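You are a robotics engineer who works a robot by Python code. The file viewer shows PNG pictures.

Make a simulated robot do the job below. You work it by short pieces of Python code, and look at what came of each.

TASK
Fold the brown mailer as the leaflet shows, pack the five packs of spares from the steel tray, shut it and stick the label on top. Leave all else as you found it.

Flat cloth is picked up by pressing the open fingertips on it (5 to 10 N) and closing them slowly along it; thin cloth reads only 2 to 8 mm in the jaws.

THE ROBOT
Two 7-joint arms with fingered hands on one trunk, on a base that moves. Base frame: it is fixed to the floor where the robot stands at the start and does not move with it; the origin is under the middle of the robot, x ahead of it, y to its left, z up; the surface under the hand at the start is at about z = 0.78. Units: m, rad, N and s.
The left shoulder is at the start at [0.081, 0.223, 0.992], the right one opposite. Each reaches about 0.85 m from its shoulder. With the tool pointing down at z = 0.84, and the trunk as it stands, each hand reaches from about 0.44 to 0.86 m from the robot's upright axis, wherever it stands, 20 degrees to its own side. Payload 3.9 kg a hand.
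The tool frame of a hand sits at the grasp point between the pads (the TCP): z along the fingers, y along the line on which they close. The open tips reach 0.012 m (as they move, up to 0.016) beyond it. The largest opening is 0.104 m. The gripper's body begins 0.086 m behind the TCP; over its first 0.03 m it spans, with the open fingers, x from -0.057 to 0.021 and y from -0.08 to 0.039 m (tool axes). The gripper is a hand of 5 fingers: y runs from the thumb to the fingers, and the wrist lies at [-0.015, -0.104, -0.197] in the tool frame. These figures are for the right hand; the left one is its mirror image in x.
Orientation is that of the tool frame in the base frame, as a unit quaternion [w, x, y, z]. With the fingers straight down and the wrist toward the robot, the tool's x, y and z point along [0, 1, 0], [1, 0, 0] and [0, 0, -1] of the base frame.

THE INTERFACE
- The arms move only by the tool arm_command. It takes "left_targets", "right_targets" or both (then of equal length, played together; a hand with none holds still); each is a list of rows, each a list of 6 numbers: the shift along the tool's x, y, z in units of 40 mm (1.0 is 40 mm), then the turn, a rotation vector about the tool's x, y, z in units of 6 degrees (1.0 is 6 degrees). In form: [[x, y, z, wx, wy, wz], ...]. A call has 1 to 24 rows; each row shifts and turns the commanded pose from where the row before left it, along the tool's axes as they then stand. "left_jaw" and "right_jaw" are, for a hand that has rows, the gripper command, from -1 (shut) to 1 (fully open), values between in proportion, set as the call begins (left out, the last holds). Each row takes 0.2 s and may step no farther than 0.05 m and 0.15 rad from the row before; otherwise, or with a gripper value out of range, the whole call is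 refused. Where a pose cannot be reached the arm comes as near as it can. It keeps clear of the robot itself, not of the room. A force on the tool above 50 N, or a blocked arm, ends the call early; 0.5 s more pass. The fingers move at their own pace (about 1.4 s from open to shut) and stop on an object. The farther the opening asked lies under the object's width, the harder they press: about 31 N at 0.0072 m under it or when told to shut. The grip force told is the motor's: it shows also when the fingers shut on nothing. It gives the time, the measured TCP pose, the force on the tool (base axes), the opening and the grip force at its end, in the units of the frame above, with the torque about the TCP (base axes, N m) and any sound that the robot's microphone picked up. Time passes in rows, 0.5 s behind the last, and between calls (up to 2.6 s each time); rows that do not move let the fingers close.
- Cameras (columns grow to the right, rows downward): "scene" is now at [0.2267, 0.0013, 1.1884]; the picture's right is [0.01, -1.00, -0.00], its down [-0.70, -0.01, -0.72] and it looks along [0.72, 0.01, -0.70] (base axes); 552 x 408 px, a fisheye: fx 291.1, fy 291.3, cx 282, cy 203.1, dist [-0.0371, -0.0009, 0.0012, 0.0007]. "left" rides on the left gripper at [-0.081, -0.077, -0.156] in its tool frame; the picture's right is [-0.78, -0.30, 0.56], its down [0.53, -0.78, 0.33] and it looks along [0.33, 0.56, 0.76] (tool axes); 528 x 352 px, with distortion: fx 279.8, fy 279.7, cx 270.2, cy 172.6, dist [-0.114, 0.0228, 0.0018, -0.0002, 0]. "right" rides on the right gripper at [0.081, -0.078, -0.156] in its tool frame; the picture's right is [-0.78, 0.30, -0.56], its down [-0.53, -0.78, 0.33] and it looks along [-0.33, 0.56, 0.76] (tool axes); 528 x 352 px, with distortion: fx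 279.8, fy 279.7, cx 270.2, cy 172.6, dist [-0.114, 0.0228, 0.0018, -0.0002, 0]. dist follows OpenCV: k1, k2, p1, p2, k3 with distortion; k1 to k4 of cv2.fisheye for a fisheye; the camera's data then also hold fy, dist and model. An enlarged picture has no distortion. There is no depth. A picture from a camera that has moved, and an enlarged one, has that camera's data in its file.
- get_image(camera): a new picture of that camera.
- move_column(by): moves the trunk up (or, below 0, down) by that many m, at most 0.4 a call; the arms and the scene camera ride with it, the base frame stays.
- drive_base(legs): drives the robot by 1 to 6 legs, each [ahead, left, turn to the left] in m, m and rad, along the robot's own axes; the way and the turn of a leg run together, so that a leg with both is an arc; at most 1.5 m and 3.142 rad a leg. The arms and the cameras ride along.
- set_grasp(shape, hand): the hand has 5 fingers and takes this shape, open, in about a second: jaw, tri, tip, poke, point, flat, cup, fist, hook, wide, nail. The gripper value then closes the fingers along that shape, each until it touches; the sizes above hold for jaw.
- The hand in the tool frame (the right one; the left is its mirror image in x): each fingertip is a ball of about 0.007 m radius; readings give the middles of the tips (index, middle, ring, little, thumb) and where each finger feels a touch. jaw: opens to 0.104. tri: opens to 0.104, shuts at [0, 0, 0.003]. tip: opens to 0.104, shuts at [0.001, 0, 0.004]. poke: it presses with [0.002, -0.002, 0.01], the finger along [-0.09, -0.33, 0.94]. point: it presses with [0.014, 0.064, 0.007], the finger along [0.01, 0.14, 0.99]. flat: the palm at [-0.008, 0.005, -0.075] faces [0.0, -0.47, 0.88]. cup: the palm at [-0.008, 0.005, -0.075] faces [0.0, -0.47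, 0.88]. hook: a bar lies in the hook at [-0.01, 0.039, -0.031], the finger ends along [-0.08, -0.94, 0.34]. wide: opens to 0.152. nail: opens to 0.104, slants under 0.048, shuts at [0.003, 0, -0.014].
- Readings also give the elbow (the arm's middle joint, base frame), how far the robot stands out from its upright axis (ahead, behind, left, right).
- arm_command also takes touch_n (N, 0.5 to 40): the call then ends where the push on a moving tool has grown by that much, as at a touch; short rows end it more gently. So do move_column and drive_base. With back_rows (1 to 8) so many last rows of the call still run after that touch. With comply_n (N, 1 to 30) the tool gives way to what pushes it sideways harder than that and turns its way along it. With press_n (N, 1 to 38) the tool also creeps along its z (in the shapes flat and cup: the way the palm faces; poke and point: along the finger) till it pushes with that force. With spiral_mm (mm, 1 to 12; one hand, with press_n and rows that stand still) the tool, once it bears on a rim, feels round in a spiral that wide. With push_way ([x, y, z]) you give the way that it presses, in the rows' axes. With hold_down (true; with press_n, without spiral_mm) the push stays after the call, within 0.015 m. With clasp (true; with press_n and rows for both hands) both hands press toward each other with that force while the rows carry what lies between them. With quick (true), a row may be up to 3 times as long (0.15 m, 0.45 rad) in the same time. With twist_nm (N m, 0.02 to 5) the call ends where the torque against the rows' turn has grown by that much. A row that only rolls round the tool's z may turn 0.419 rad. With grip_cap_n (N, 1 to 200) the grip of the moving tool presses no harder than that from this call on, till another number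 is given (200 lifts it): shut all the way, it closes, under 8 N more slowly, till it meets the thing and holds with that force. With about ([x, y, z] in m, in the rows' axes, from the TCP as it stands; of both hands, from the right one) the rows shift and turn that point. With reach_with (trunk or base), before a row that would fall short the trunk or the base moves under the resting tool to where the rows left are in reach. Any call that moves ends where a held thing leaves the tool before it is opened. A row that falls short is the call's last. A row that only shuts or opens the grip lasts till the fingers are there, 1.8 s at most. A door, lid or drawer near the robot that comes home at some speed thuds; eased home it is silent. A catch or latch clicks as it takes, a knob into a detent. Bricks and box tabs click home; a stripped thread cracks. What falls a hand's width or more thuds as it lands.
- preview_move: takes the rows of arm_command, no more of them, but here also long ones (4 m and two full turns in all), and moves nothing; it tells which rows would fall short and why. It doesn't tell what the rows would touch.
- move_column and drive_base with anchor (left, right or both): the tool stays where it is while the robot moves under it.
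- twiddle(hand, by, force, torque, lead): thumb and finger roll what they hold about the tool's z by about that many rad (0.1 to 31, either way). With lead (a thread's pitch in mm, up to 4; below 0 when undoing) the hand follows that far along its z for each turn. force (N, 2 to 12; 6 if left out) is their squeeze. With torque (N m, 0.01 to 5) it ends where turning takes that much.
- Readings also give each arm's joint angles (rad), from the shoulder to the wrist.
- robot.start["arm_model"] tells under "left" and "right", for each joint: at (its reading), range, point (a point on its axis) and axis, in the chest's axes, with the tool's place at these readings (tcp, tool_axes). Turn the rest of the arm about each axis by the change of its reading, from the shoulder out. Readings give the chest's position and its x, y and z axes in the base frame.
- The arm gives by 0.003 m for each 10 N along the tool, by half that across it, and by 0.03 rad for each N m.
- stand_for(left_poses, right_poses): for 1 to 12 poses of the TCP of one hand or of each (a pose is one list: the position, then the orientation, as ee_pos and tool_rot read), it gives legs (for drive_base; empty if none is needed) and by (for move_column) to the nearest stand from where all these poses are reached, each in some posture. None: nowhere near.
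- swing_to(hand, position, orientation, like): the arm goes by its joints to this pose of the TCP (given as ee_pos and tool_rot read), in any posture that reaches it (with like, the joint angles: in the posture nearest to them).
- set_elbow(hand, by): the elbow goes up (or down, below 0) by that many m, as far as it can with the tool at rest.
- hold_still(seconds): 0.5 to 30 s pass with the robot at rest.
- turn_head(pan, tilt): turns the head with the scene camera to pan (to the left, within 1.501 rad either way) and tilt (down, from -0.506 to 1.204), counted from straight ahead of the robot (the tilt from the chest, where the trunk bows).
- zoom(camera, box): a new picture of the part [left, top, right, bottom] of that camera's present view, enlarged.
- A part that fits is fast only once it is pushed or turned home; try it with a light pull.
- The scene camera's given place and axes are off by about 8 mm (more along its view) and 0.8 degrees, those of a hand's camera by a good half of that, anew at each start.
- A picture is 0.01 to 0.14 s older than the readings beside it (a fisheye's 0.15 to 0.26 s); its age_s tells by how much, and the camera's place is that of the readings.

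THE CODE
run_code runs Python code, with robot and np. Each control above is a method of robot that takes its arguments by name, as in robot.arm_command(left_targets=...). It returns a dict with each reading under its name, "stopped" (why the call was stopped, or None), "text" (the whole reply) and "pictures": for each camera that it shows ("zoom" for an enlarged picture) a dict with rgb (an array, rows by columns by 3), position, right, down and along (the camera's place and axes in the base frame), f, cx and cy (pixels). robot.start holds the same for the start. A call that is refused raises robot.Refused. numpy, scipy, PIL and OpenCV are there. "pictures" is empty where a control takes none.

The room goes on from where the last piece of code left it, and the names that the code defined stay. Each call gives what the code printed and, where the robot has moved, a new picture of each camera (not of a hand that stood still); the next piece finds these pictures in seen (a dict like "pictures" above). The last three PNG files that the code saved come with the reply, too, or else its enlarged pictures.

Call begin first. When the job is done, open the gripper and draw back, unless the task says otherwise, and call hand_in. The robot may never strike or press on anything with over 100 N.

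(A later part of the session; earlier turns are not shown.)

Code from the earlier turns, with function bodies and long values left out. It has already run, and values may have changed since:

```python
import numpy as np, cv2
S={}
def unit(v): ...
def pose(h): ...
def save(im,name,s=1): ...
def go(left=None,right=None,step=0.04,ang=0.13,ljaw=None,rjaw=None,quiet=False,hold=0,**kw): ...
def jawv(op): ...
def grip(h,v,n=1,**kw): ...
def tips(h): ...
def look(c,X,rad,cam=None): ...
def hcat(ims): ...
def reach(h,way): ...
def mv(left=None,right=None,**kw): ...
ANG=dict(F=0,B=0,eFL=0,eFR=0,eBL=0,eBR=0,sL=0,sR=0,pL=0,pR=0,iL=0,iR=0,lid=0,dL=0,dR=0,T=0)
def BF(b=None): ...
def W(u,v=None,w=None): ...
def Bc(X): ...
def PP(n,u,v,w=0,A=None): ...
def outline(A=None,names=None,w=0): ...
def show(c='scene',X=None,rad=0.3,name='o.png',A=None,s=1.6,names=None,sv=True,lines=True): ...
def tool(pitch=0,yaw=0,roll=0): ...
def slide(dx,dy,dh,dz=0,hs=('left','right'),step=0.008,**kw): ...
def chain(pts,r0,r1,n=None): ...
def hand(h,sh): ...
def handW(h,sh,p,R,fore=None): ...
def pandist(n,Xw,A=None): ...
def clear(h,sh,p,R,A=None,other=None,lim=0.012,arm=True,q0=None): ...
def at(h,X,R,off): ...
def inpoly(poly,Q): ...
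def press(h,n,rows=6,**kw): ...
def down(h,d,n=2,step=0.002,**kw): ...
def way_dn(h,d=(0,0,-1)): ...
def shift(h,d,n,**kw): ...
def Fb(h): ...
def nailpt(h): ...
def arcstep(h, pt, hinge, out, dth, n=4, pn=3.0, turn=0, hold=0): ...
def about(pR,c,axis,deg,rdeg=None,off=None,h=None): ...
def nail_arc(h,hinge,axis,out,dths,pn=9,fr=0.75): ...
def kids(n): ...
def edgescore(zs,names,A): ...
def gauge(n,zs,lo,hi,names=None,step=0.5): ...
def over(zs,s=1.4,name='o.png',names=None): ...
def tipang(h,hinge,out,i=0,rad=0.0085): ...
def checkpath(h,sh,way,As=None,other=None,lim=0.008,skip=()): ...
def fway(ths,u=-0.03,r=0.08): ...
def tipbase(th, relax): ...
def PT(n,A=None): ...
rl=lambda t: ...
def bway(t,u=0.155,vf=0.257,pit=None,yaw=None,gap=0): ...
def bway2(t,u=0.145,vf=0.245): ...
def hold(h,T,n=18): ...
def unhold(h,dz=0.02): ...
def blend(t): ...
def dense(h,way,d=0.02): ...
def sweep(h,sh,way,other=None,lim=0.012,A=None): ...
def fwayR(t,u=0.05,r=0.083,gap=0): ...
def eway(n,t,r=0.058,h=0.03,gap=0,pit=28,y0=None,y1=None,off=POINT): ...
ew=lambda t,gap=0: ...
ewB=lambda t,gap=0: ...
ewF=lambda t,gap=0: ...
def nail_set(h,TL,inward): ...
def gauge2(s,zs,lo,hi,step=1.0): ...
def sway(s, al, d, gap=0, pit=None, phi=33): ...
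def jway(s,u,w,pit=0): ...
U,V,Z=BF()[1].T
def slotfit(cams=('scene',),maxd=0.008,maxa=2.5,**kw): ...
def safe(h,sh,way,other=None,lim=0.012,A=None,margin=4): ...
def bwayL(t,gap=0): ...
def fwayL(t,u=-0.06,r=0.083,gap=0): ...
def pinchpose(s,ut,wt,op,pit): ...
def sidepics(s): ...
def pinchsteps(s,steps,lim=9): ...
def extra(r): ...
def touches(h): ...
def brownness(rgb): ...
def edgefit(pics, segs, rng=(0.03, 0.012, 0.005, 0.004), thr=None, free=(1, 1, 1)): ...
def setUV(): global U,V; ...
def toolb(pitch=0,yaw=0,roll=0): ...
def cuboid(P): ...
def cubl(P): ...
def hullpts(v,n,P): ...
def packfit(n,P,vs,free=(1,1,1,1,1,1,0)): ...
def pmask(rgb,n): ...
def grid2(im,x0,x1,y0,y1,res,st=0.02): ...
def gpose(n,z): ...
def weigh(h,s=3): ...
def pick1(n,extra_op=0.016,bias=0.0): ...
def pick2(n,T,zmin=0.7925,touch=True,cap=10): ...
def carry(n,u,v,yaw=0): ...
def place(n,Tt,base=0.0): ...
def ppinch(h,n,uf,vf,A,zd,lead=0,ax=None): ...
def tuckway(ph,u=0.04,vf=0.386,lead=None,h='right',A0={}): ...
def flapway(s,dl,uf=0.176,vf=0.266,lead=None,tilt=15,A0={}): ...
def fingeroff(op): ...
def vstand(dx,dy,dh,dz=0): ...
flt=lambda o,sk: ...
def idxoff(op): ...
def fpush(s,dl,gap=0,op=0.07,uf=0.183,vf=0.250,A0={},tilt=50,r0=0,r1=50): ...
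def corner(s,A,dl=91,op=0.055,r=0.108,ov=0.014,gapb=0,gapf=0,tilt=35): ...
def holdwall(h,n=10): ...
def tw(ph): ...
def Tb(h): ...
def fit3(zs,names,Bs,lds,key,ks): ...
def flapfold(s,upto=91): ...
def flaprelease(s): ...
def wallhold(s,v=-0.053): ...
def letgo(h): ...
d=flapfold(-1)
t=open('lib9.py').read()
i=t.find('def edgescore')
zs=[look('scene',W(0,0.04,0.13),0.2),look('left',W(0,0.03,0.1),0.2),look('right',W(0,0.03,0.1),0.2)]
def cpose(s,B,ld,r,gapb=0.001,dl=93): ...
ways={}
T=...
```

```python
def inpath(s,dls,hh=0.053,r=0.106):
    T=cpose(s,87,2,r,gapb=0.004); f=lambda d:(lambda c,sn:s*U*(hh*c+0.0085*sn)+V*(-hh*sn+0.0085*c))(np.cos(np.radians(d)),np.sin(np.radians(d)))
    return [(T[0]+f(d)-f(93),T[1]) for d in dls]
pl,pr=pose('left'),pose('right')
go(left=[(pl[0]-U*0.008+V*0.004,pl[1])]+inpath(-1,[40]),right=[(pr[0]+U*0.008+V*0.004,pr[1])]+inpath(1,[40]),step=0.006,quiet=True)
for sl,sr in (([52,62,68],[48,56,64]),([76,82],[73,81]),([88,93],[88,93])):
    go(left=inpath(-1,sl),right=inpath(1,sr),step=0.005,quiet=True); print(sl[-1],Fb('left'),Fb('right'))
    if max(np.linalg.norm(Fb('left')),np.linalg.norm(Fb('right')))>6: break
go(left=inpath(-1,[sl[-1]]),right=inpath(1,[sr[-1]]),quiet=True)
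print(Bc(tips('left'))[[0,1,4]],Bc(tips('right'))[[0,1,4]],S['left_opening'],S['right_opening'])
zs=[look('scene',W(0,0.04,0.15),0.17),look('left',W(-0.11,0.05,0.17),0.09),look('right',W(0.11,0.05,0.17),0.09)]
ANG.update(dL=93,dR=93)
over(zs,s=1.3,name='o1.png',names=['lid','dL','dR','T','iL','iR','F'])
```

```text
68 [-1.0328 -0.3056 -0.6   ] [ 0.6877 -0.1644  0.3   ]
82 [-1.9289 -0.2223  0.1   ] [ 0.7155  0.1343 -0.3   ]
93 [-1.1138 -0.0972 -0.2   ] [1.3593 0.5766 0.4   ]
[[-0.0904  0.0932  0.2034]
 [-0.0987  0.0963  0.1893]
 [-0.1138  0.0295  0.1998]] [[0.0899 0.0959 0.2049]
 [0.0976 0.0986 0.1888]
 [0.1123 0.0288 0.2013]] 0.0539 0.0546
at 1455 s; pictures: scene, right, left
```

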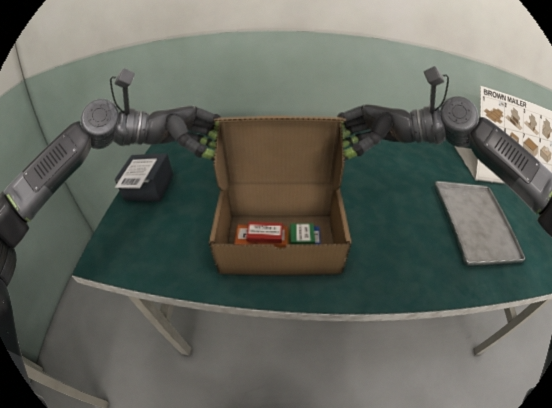

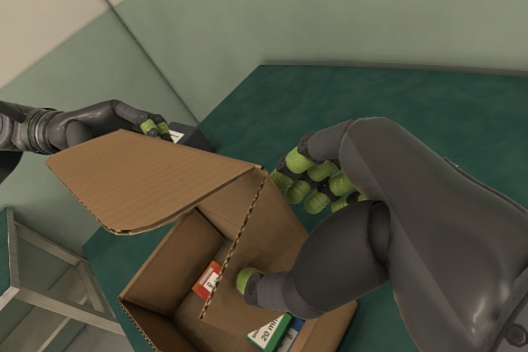

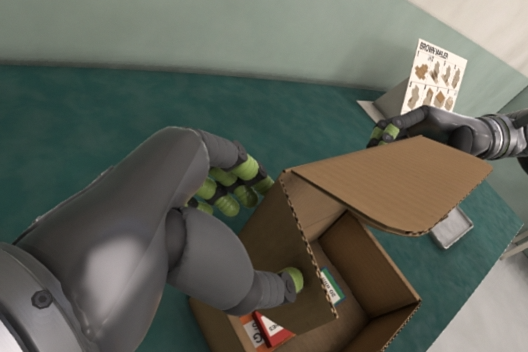

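View /workdir/runs/start0/o1.png

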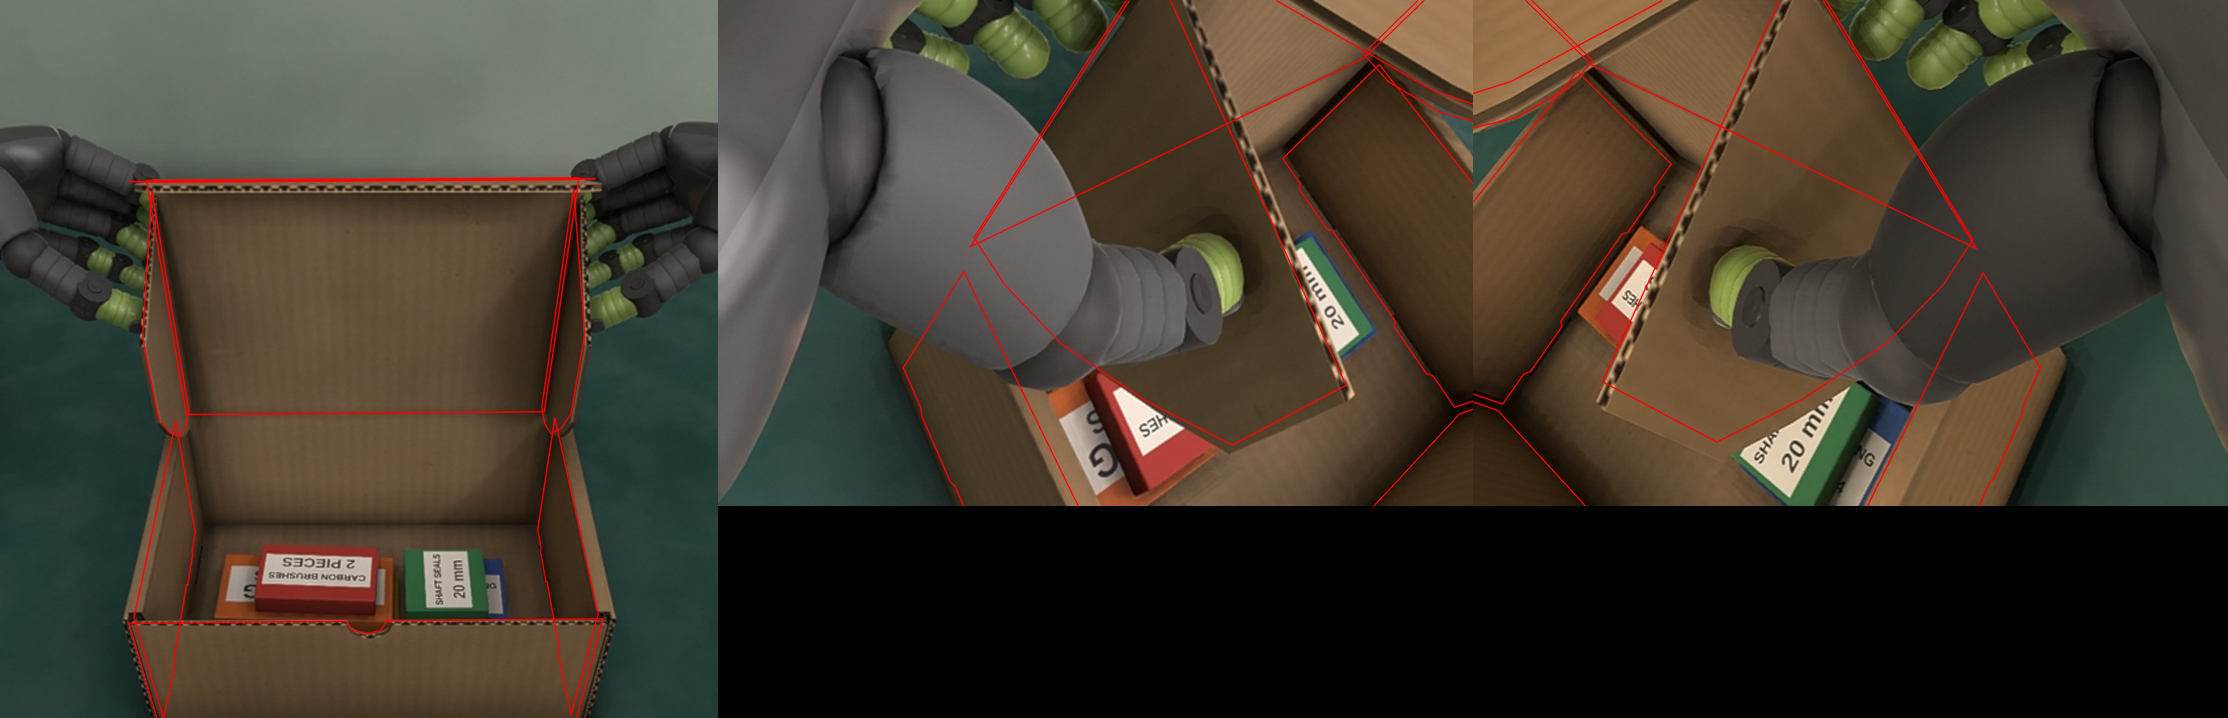

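```python
def cway(s,lds): return [cpose(s,np.interp(l,[2,12],[87,89.5]),l,np.interp(l,[2,55],[0.106,0.102]),gapb=np.interp(l,[2,8],[0.004,0.001])) for l in lds]
for seg in ([5,8,12],[16,20],[24,28]):
    mv(left=cway(-1,seg),right=cway(1,seg),step=0.006,ang=0.06,quiet=True); print(seg[-1],Fb('left'),Fb('right'))
    if max(np.linalg.norm(Fb('left')),np.linalg.norm(Fb('right')))>6: break
ANG.update(B=89.5,lid=seg[-1])
zs=[look('scene',W(0,0.02,0.11),0.17),look('left',W(-0.11,0.02,0.11),0.12),look('right',W(0.11,0.02,0.11),0.12)]
over(zs,s=1.3,name='o2.png',names=['lid','dL','dR','T','iL','iR','F'])
```

```text
12 [-0.5511  0.5534  0.1   ] [1.4125 0.0695 0.8   ]
20 [-1.2759  0.3196  0.3   ] [1.6047 1.0559 0.5   ]
28 [-0.477  1.35   0.9  ] [ 1.7923 -0.1667 -0.4   ]
at 1460 s; pictures: scene, right, left
```

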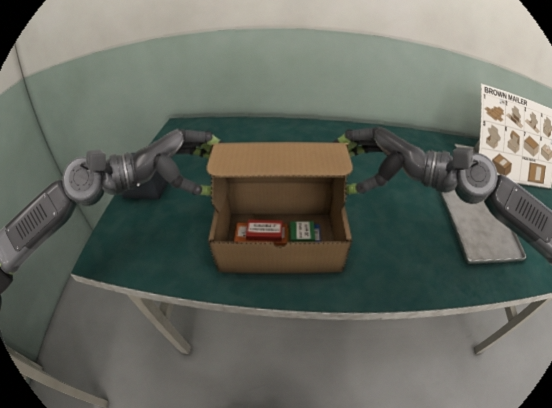

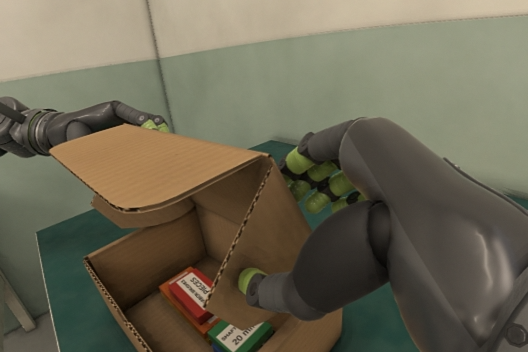

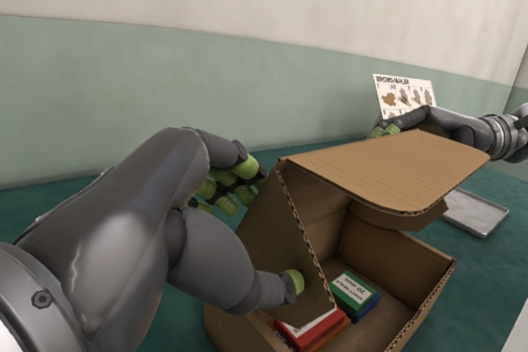

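View /workdir/runs/start0/o2.png

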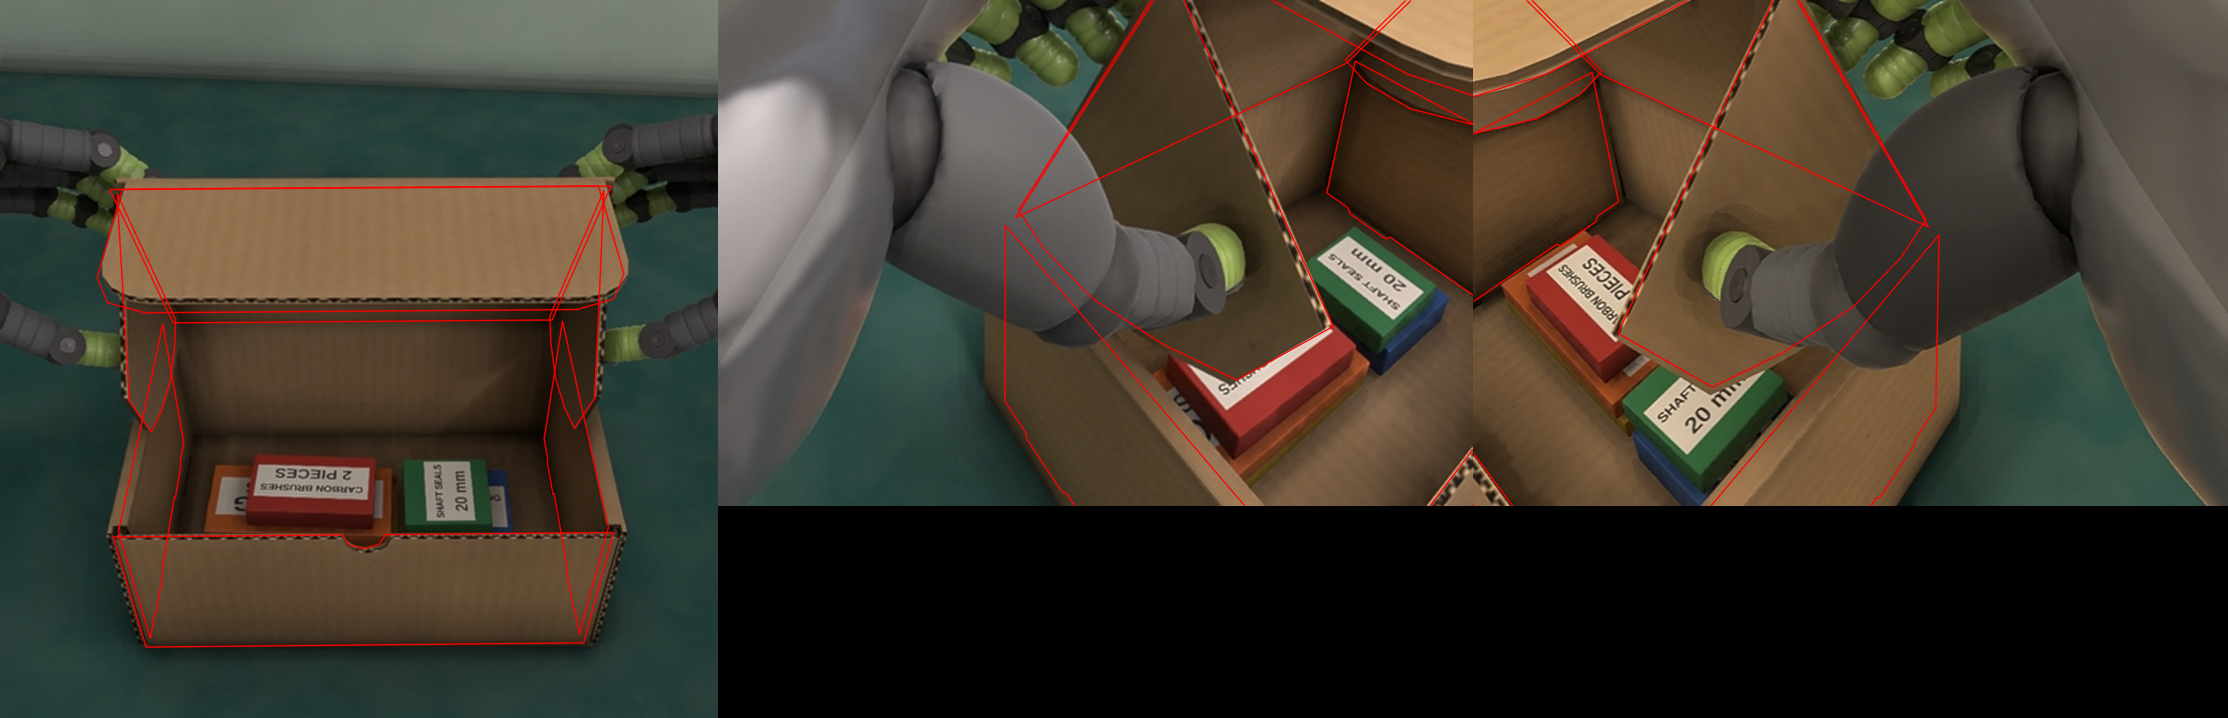

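```python
ANG['T']=60
print(clear('right','jaw55',*cway(1,[50])[0],A={**ANG,'lid':50})[0])
for seg in ([32,36,40],[44,47,50]):
    mv(left=cway(-1,seg),right=cway(1,seg),step=0.006,ang=0.06,quiet=True); print(seg[-1],Fb('left'),Fb('right'))
    if max(np.linalg.norm(Fb('left')),np.linalg.norm(Fb('right')))>6: break
ANG.update(B=89.5,lid=seg[-1])
zs=[look('scene',W(0,0.0,0.11),0.17),look('left',W(-0.11,0.0,0.11),0.12),look('right',W(0.11,0.0,0.11),0.12)]
over(zs,s=1.3,name='o1.png',names=['lid','dL','dR','T','iL','iR','F'])
print(S['left_joint angles'],S['right_joint angles'])
```

```text
{'lid:f1': 2.8, 'lid:f2': 6.3, 'lid:f0': 0.2, 'dR:f2': 7.8, 'dR:f1': 6.8, 'dR:thumb': 0.4, 'dR:f0': 8.6}
40 [-2.297  1.218  1.4  ] [ 1.086  -0.2015 -0.5   ]
50 [-1.1022  1.1069  1.4   ] [1.8571 0.5303 1.4   ]
[0.983, 1.045, -0.841, 1.939, 2.412, -0.276, -0.691] [1.021, 1.03, -0.894, 1.948, 2.389, -0.239, -0.67]
at 1463 s; pictures: scene, right, left
```

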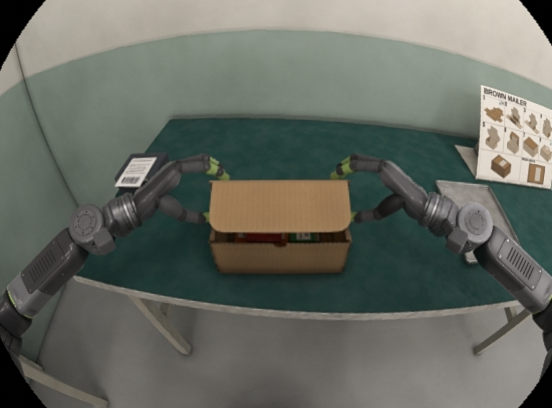

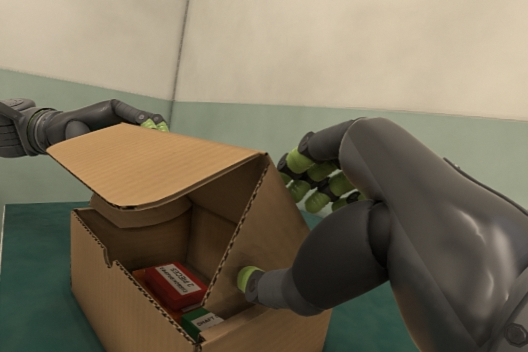

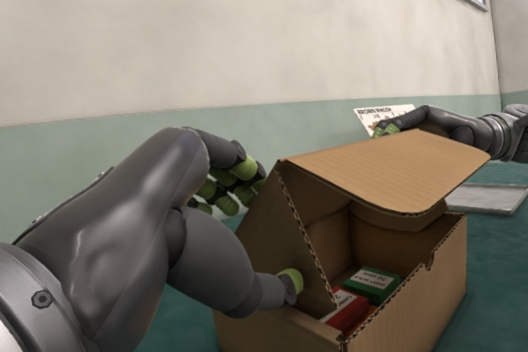

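View /workdir/runs/start0/o1.png

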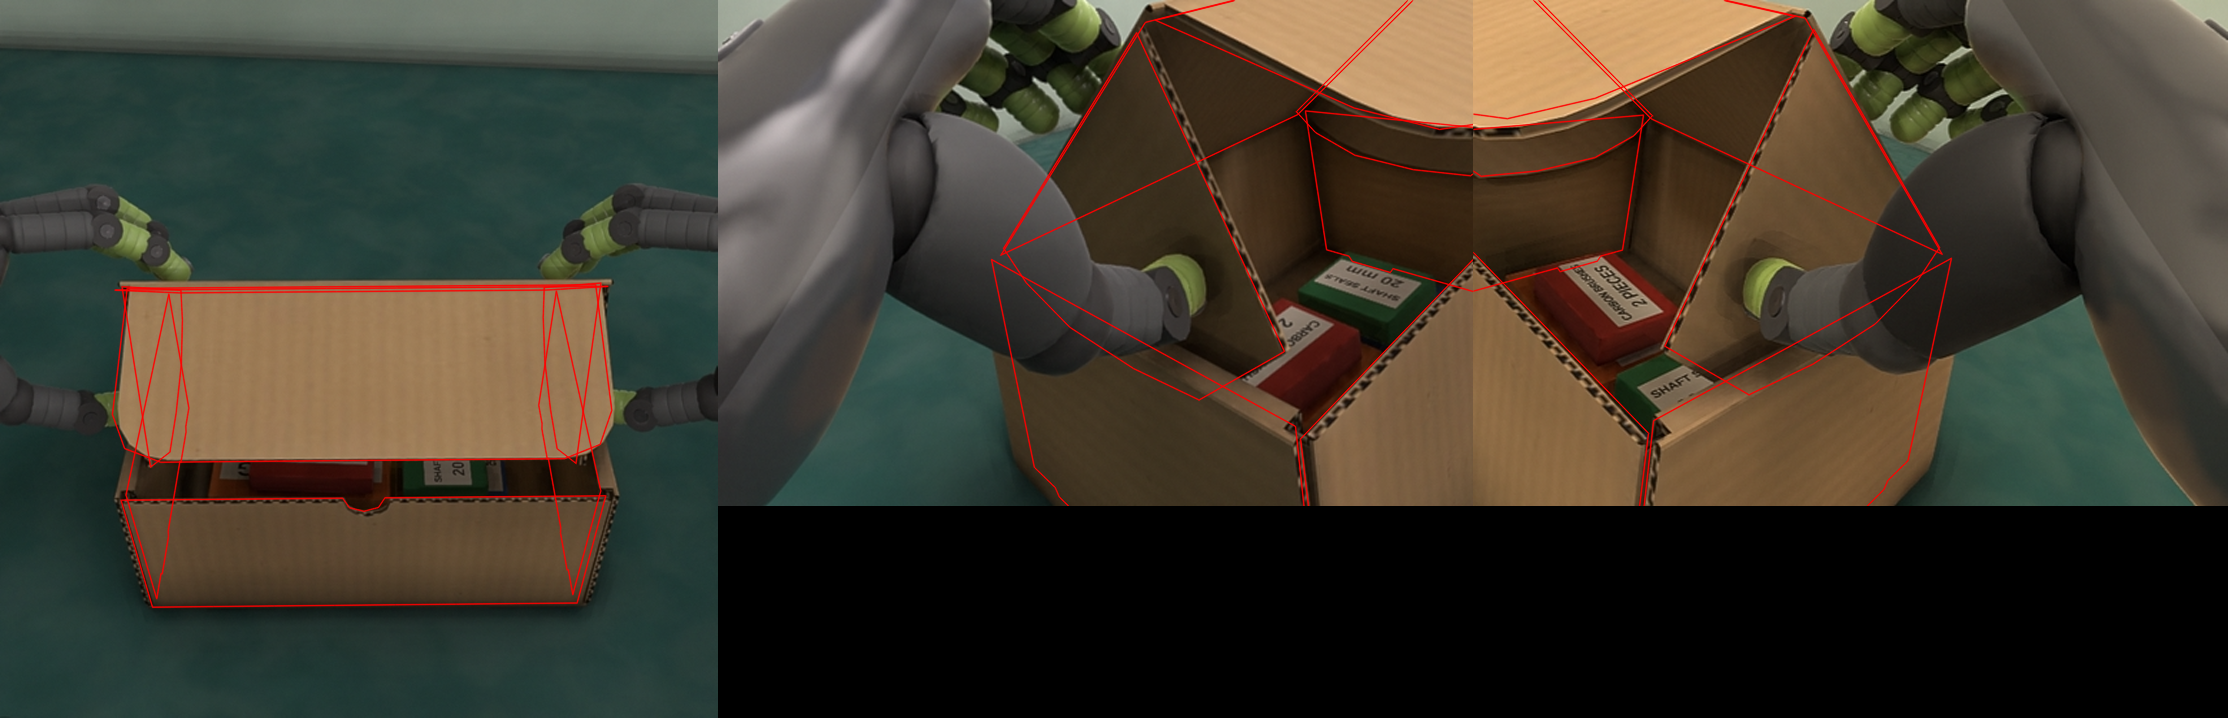

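```python
def tpose(ld,ph,r=0.12,op=0.06,u=0.0,gap=0,B=89.5):
    A={**ANG,'B':B,'lid':ld,'T':ph}; D=op+0.014
    f=PP('lid',u,0.172+r,-0.0105-gap,A); hs=np.linspace(0.02,0.08,121); P=np.array([PP('T',u,0.321+x,-0.0105-gap,A) for x in hs])
    i=np.argmin(abs(np.linalg.norm(P-f,axis=1)-D)); tb=P[i]; y=unit(f-tb); x=-U; R=np.array([x,y,np.cross(x,y)]).T
    return at('right',(f+tb)/2,R,(0,0,0.0035)),A,hs[i]
Tl,Tr=cway(-1,[50])[0],cway(1,[50])[0]
Tl=(Tl[0]-U*0.006,Tl[1]); go(left=Tl,right=(Tr[0]+U*0.006,Tr[1]),step=0.002,hold=1,quiet=True); print(Fb('left'),Fb('right'))
nb=-(BF()[1]@PT('lid',ANG)[0])[:,2]
T0,A,hh=tpose(50,60); print(hh,Bc(T0[0]),T0[1][:,2])
OL=('jaw55',*pose('left'))
way=[(Tr[0]+U*0.02+nb*0.004,Tr[1]),(Tr[0]+U*0.06+nb*0.01+Z*0.01,Tr[1]),(W(0.17,-0.05,0.24),tool(20,60)),(W(0.06,-0.06,0.245),tool(5,15)),(T0[0]+Z*0.03,T0[1])]
print(sweep('right','jaw58',way,other=OL,lim=0.01))
mv(right=way[:2],step=0.008,quiet=True); print(Fb('left'))
mv(right=way[2:],rjaw=jawv(0.06),hold=1,step=0.025)
zs=[look('scene',W(0,0.0,0.13),0.17),look('left',W(-0.08,-0.05,0.14),0.12),look('right',W(-0.03,-0.05,0.15),0.12)]
fit3(zs,['T','dL','lid'],(88,89.5),np.arange(42,54,1.0),'T',np.arange(50,68,2.0))
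over(zs,s=1.3,name='o2.png',names=['lid','dL','dR','T','iL','iR','F'])
```

```text
[-0.4539 -0.5604  0.3   ] [ 0.2987 -0.0278  1.3   ]
0.0455 [ 0.     -0.0447  0.1849] [-0.0711 -0.0066 -0.9974]
sweep right {'lid:f0': (5.8, 0), 'dR:f0': (7.2, 0)}
{'lid:f0': (5.8, 0), 'dR:f0': (7.2, 0)}
[0.1644 0.6877 0.8   ]
t=1470.3 | R p[0.5379 0.074  0.9968] F[-1.2  0.2 -0.9] op0.0599
   off right 0.0039 m 0.1 deg
[(80.6, 89.5, 49.0, 62.0), (76.5, 88.0, 51.0, 62.0), (74.0, 89.5, 48.0, 66.0), (73.4, 89.5, 49.0, 60.0)]
at 1470 s; pictures: scene, right, left
```

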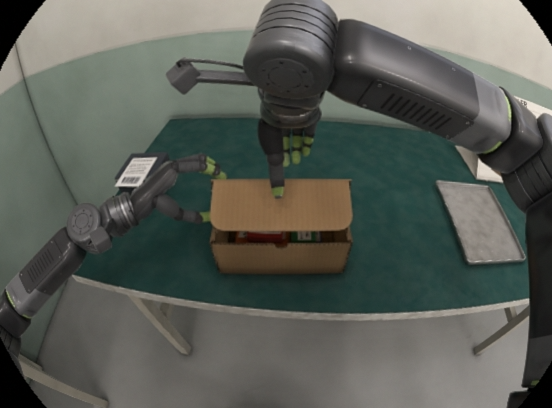

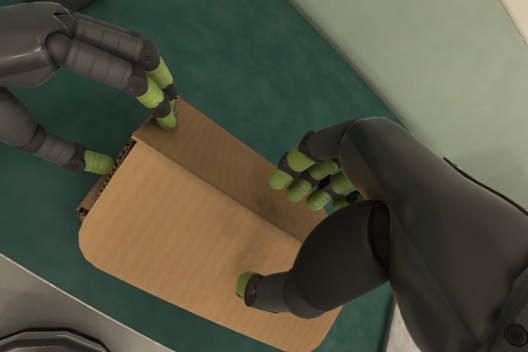

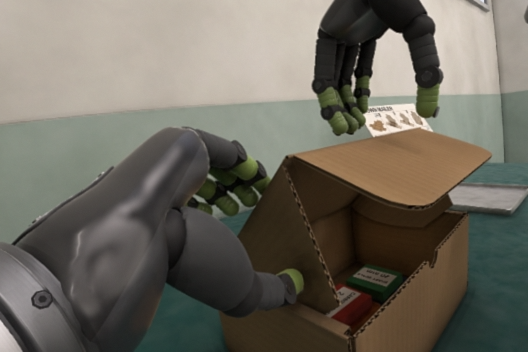

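View /workdir/runs/start0/o2.png

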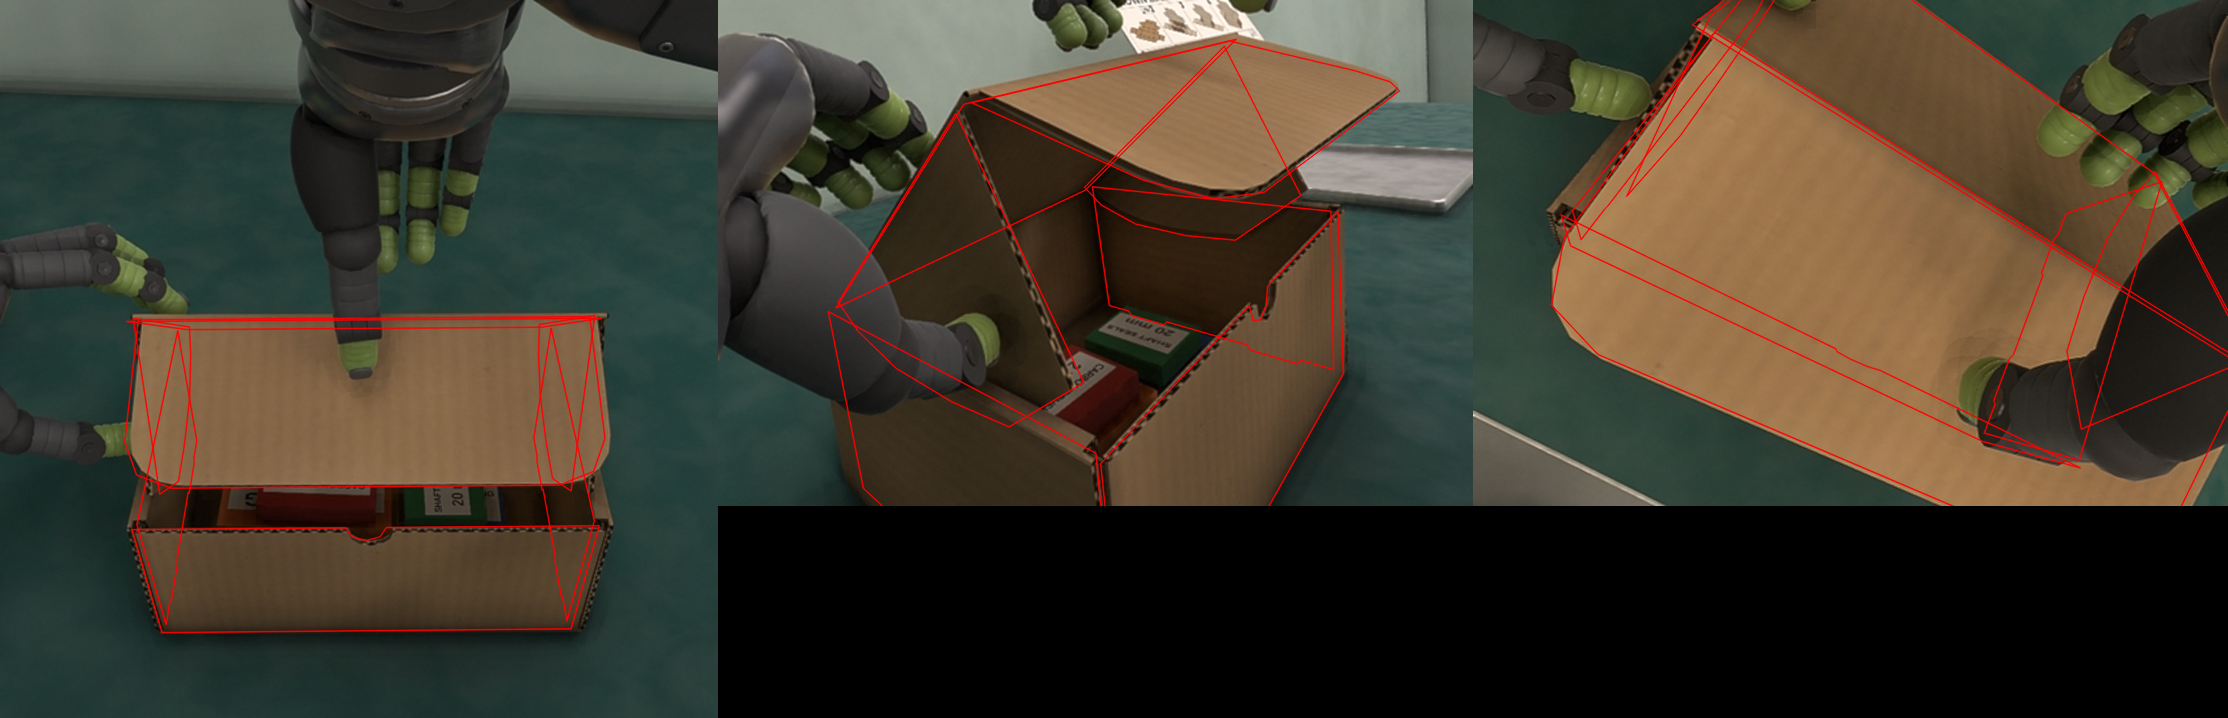

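```python
go(right=tpose(49,62,gap=0.002)[0],step=0.008,quiet=True); go(right=tpose(50,64)[0],step=0.003,quiet=True); print(Fb('right'))
p,R=pose('left'); go(left=[(p-U*0.02+nb*0.004,R),(p-U*0.06+nb*0.008+Z*0.005,R)],step=0.008,quiet=True); print(Fb('right'))
for seg in ([(50.5,70),(51,76),(51.5,82)],[(52,88),(52.5,94)],[(53,99),(54,103),(55,106)]):
    mv(right=[tpose(*x)[0] for x in seg],step=0.005,ang=0.06,quiet=True); print(seg[-1],Fb('right'),S['right_opening'],S['right_finger_force'])
    if np.linalg.norm(Fb('right'))>12: break
def tucklook(ld,ph,name):
    global zs
    zs=[look('scene',W(0,-0.03,0.12),0.15),look('left',W(-0.06,-0.06,0.12),0.1),look('right',W(-0.06,-0.07,0.12),0.08)]
    fit3(zs[1:],['T','dL','lid'],(86.5,88,89.5),np.arange(ld-5,ld+7,1.0),'T',np.arange(ph-12,ph+6,1.5))
    print('tip outer',Bc(PP('T',0,0.402,-0.003)),'wall',Bc(PP('F',0.05,-0.1715,0)))
    over(zs,s=1.4,name=name,names=['lid','T','F'])
tucklook(*seg[-1],'o1.png')
```

```text
[-0.4909 -0.9586  0.5   ]
[-0.7966  0.0741  1.3   ]
(51.5, 82) [-0.2918 -0.9772  1.9   ] 0.0602 0.0
(52.5, 94) [-0.4654 -1.7645  1.7   ] 0.061 0.1
(55, 106) [-0.0788 -3.0056  2.3   ] 0.0609 0.0
[(39.8, 89.5, 60.0, 100.0), (38.7, 89.5, 59.0, 98.5), (37.1, 88.0, 61.0, 97.0), (36.8, 89.5, 59.0, 97.0)]
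tip outer [-0.     -0.0808  0.0943] wall [ 0.05   -0.0767  0.0935]
at 1481 s; pictures: scene, right, left
```

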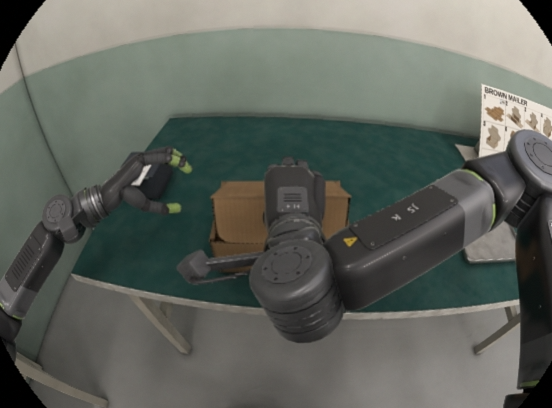

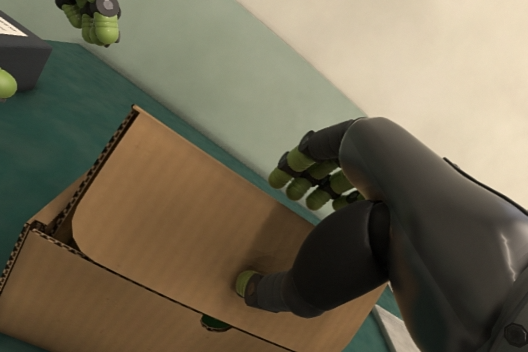

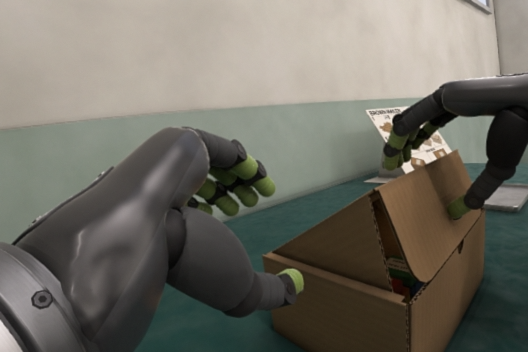

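View /workdir/runs/start0/o1.png

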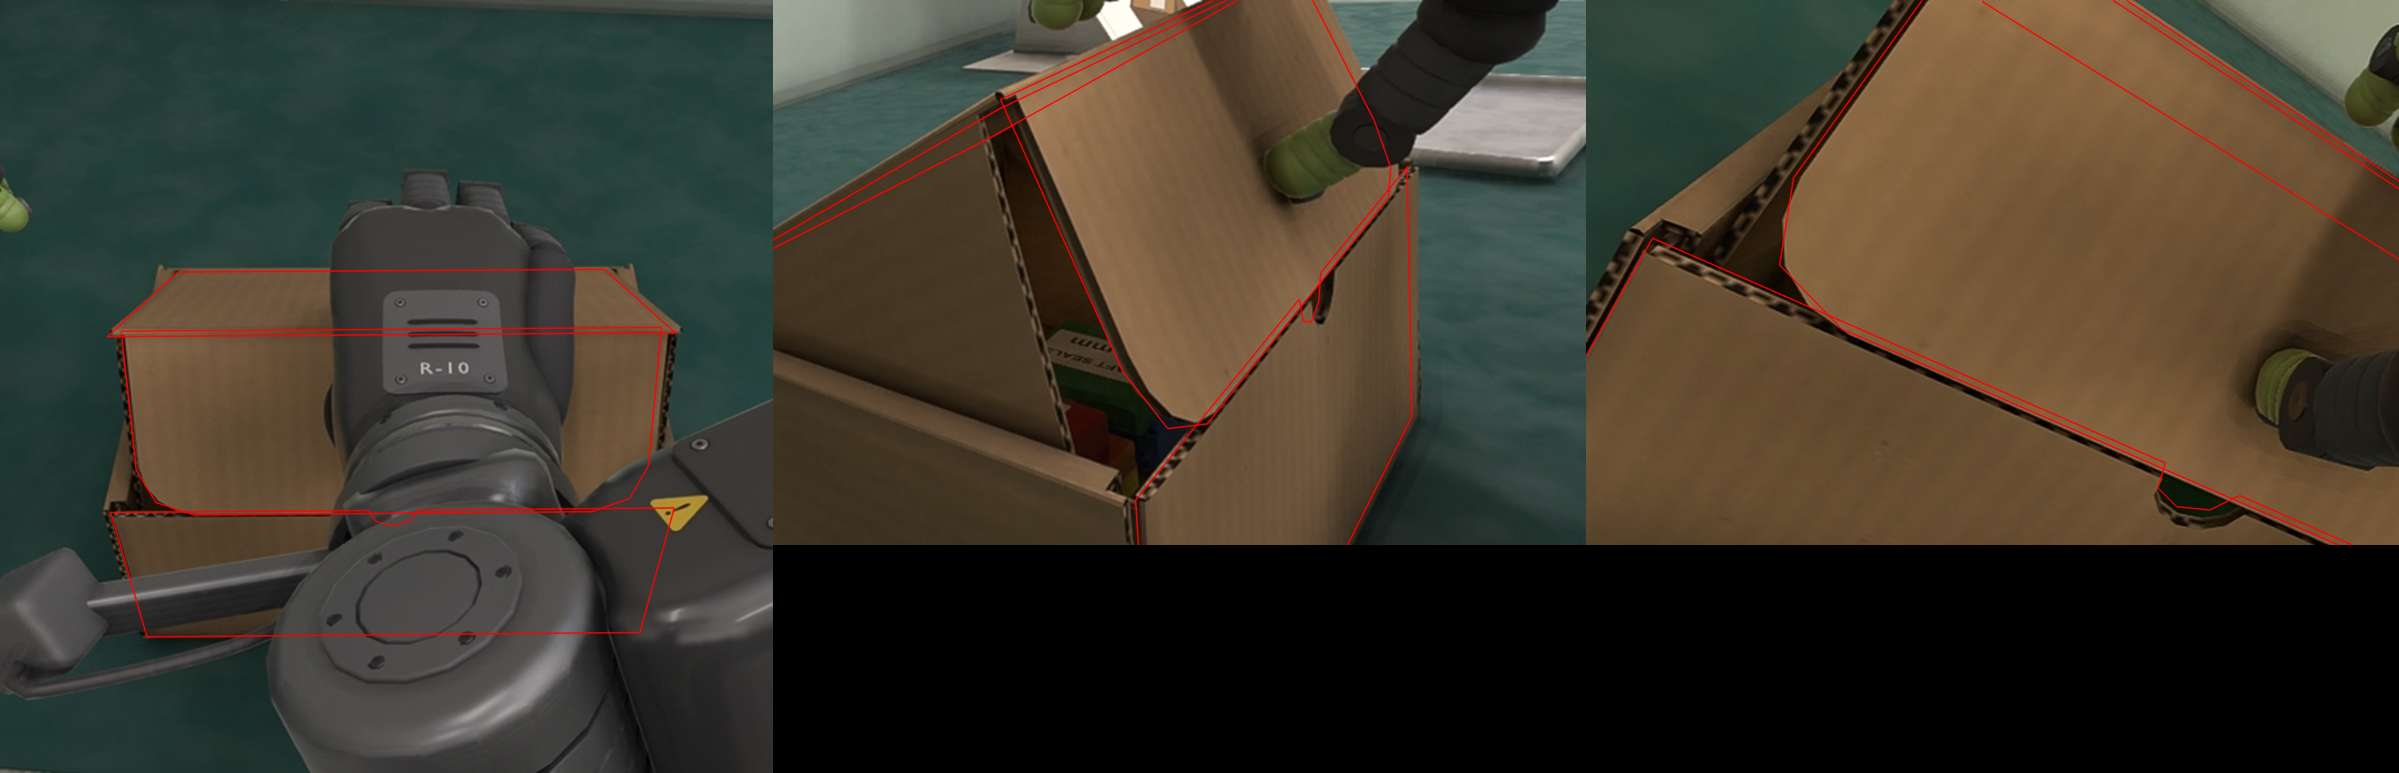

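```python
th=Bc(tips('right')[4]); print(th,Bc(tips('right')[1]))
p,R=pose('right'); r=shift('right',V*0.005+Z*0.0015,4,hold=2); print(Fb('right'),Bc(tips('right')[4]))
tucklook(59,104,'o2.png')
```

```text
[-0.0003 -0.0752  0.1267] [ 0.0116 -0.0155  0.1724]
t=1482.5 | R p[0.541  0.0696 0.9356] F[-2.7 -0.1  0.4] op0.0602
[-0.1505 -2.6977  0.4   ] [ 0.001  -0.0696  0.1269]
[(37.9, 89.5, 60.0, 102.5), (37.4, 88.0, 61.0, 105.5), (36.8, 89.5, 59.0, 107.0), (36.7, 88.0, 60.0, 102.5)]
tip outer [ 0.     -0.0775  0.093 ] wall [ 0.05   -0.0767  0.0935]
at 1483 s; pictures: scene, right
```

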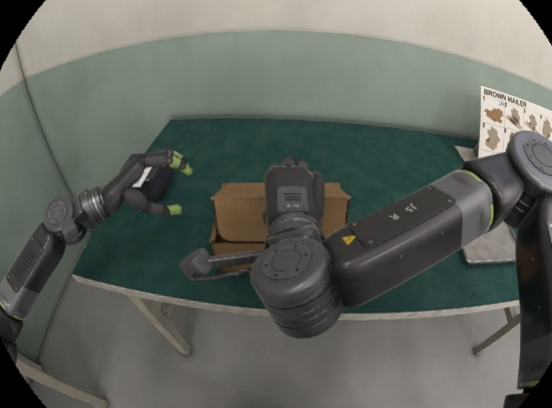

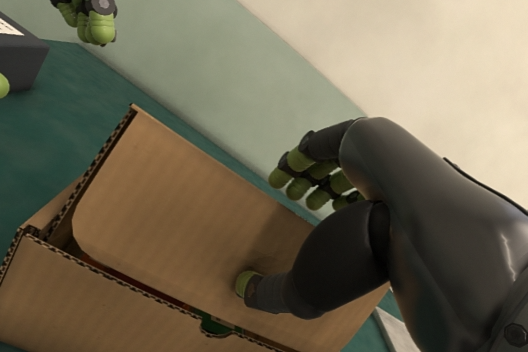

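View /workdir/runs/start0/o2.png

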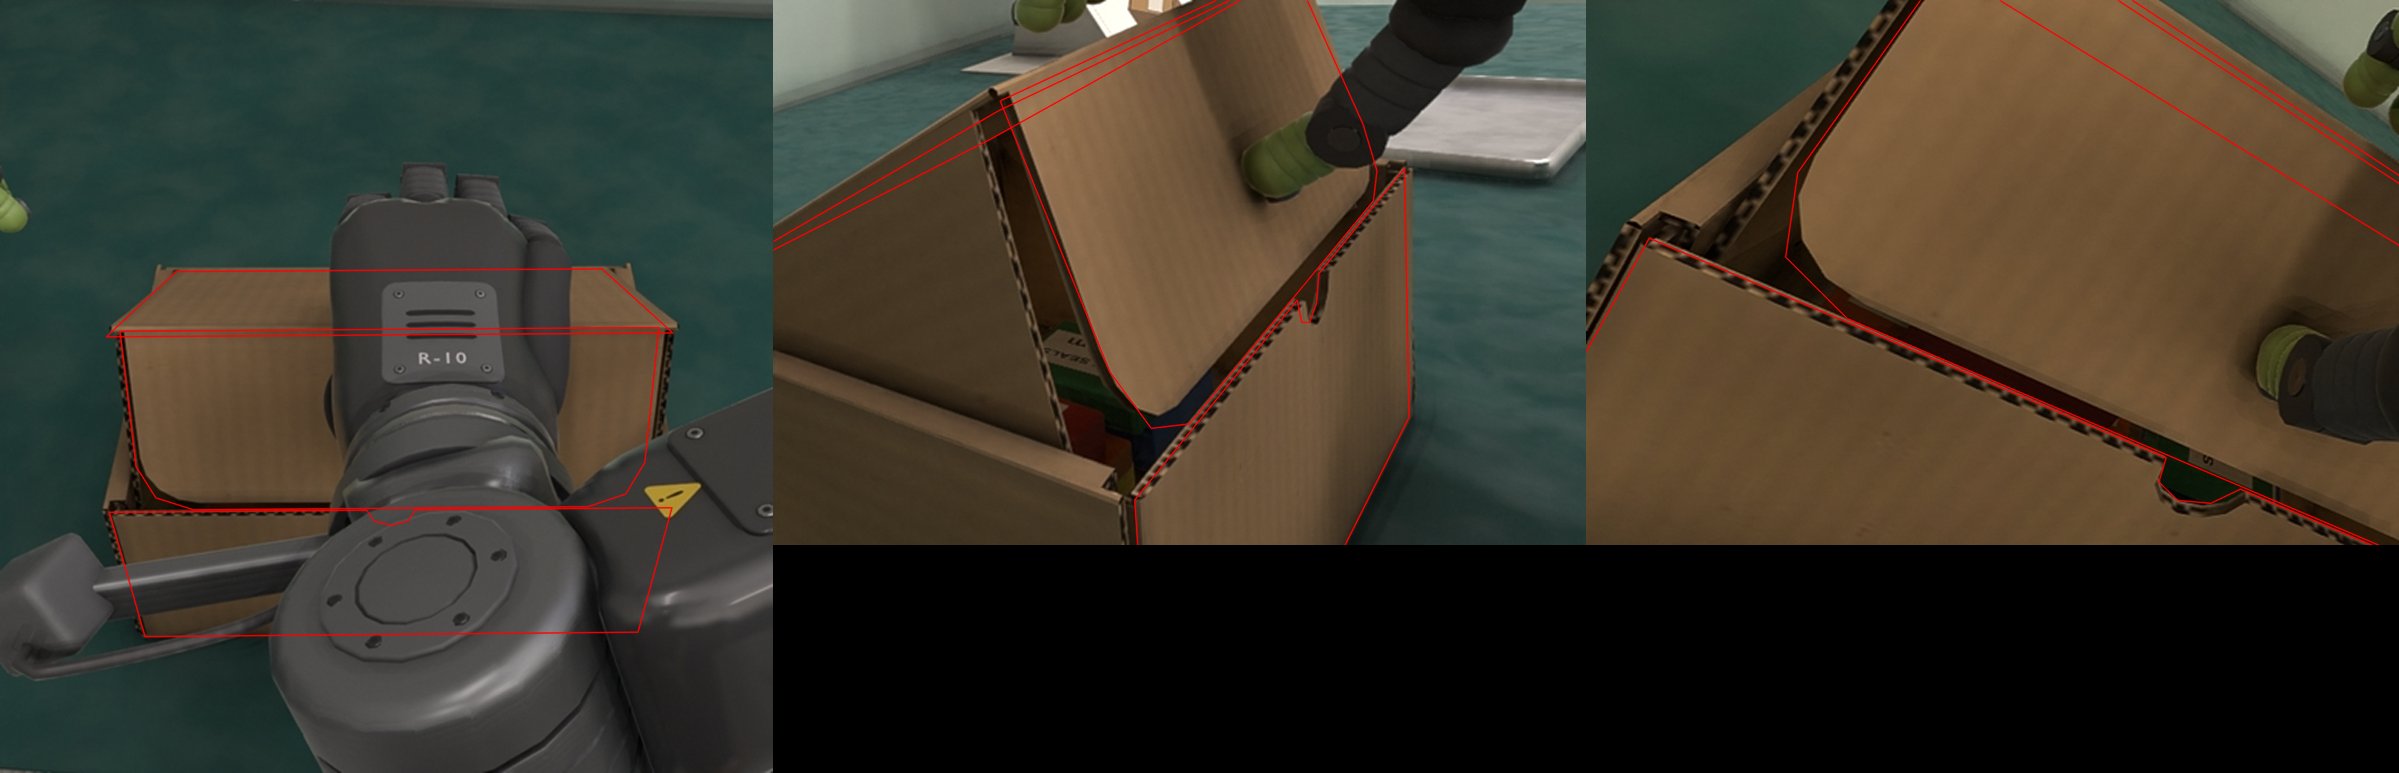

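```python
r=shift('right',-Z*0.009-V*0.0005,4); print(Fb('right'))
r=shift('right',-Z*0.009-V*0.003,4,hold=1); print(Fb('right'),Bc(tips('right')[[1,4]]))
tucklook(65,105,'o1.png')
```

```text
t=1483.8 | R p[0.5419 0.0693 0.9269] F[-2.  -0.4  1.4] op0.0587
[ 0.213  -2.0285  1.4   ]
t=1485.1 | R p[0.5372 0.0698 0.9178] F[-1.6  0.4  1.7] op0.0590
[-0.5465 -1.5561  1.7   ] [[ 0.0121 -0.0137  0.1548]
 [ 0.0007 -0.0727  0.109 ]]
[(42.4, 89.5, 62.0, 105.0), (41.6, 88.0, 63.0, 102.0), (41.4, 86.5, 65.0, 100.5), (40.5, 88.0, 64.0, 103.5)]
tip outer [ 0.     -0.074   0.0867] wall [ 0.05   -0.0767  0.0935]
at 1485 s; pictures: scene, right
```

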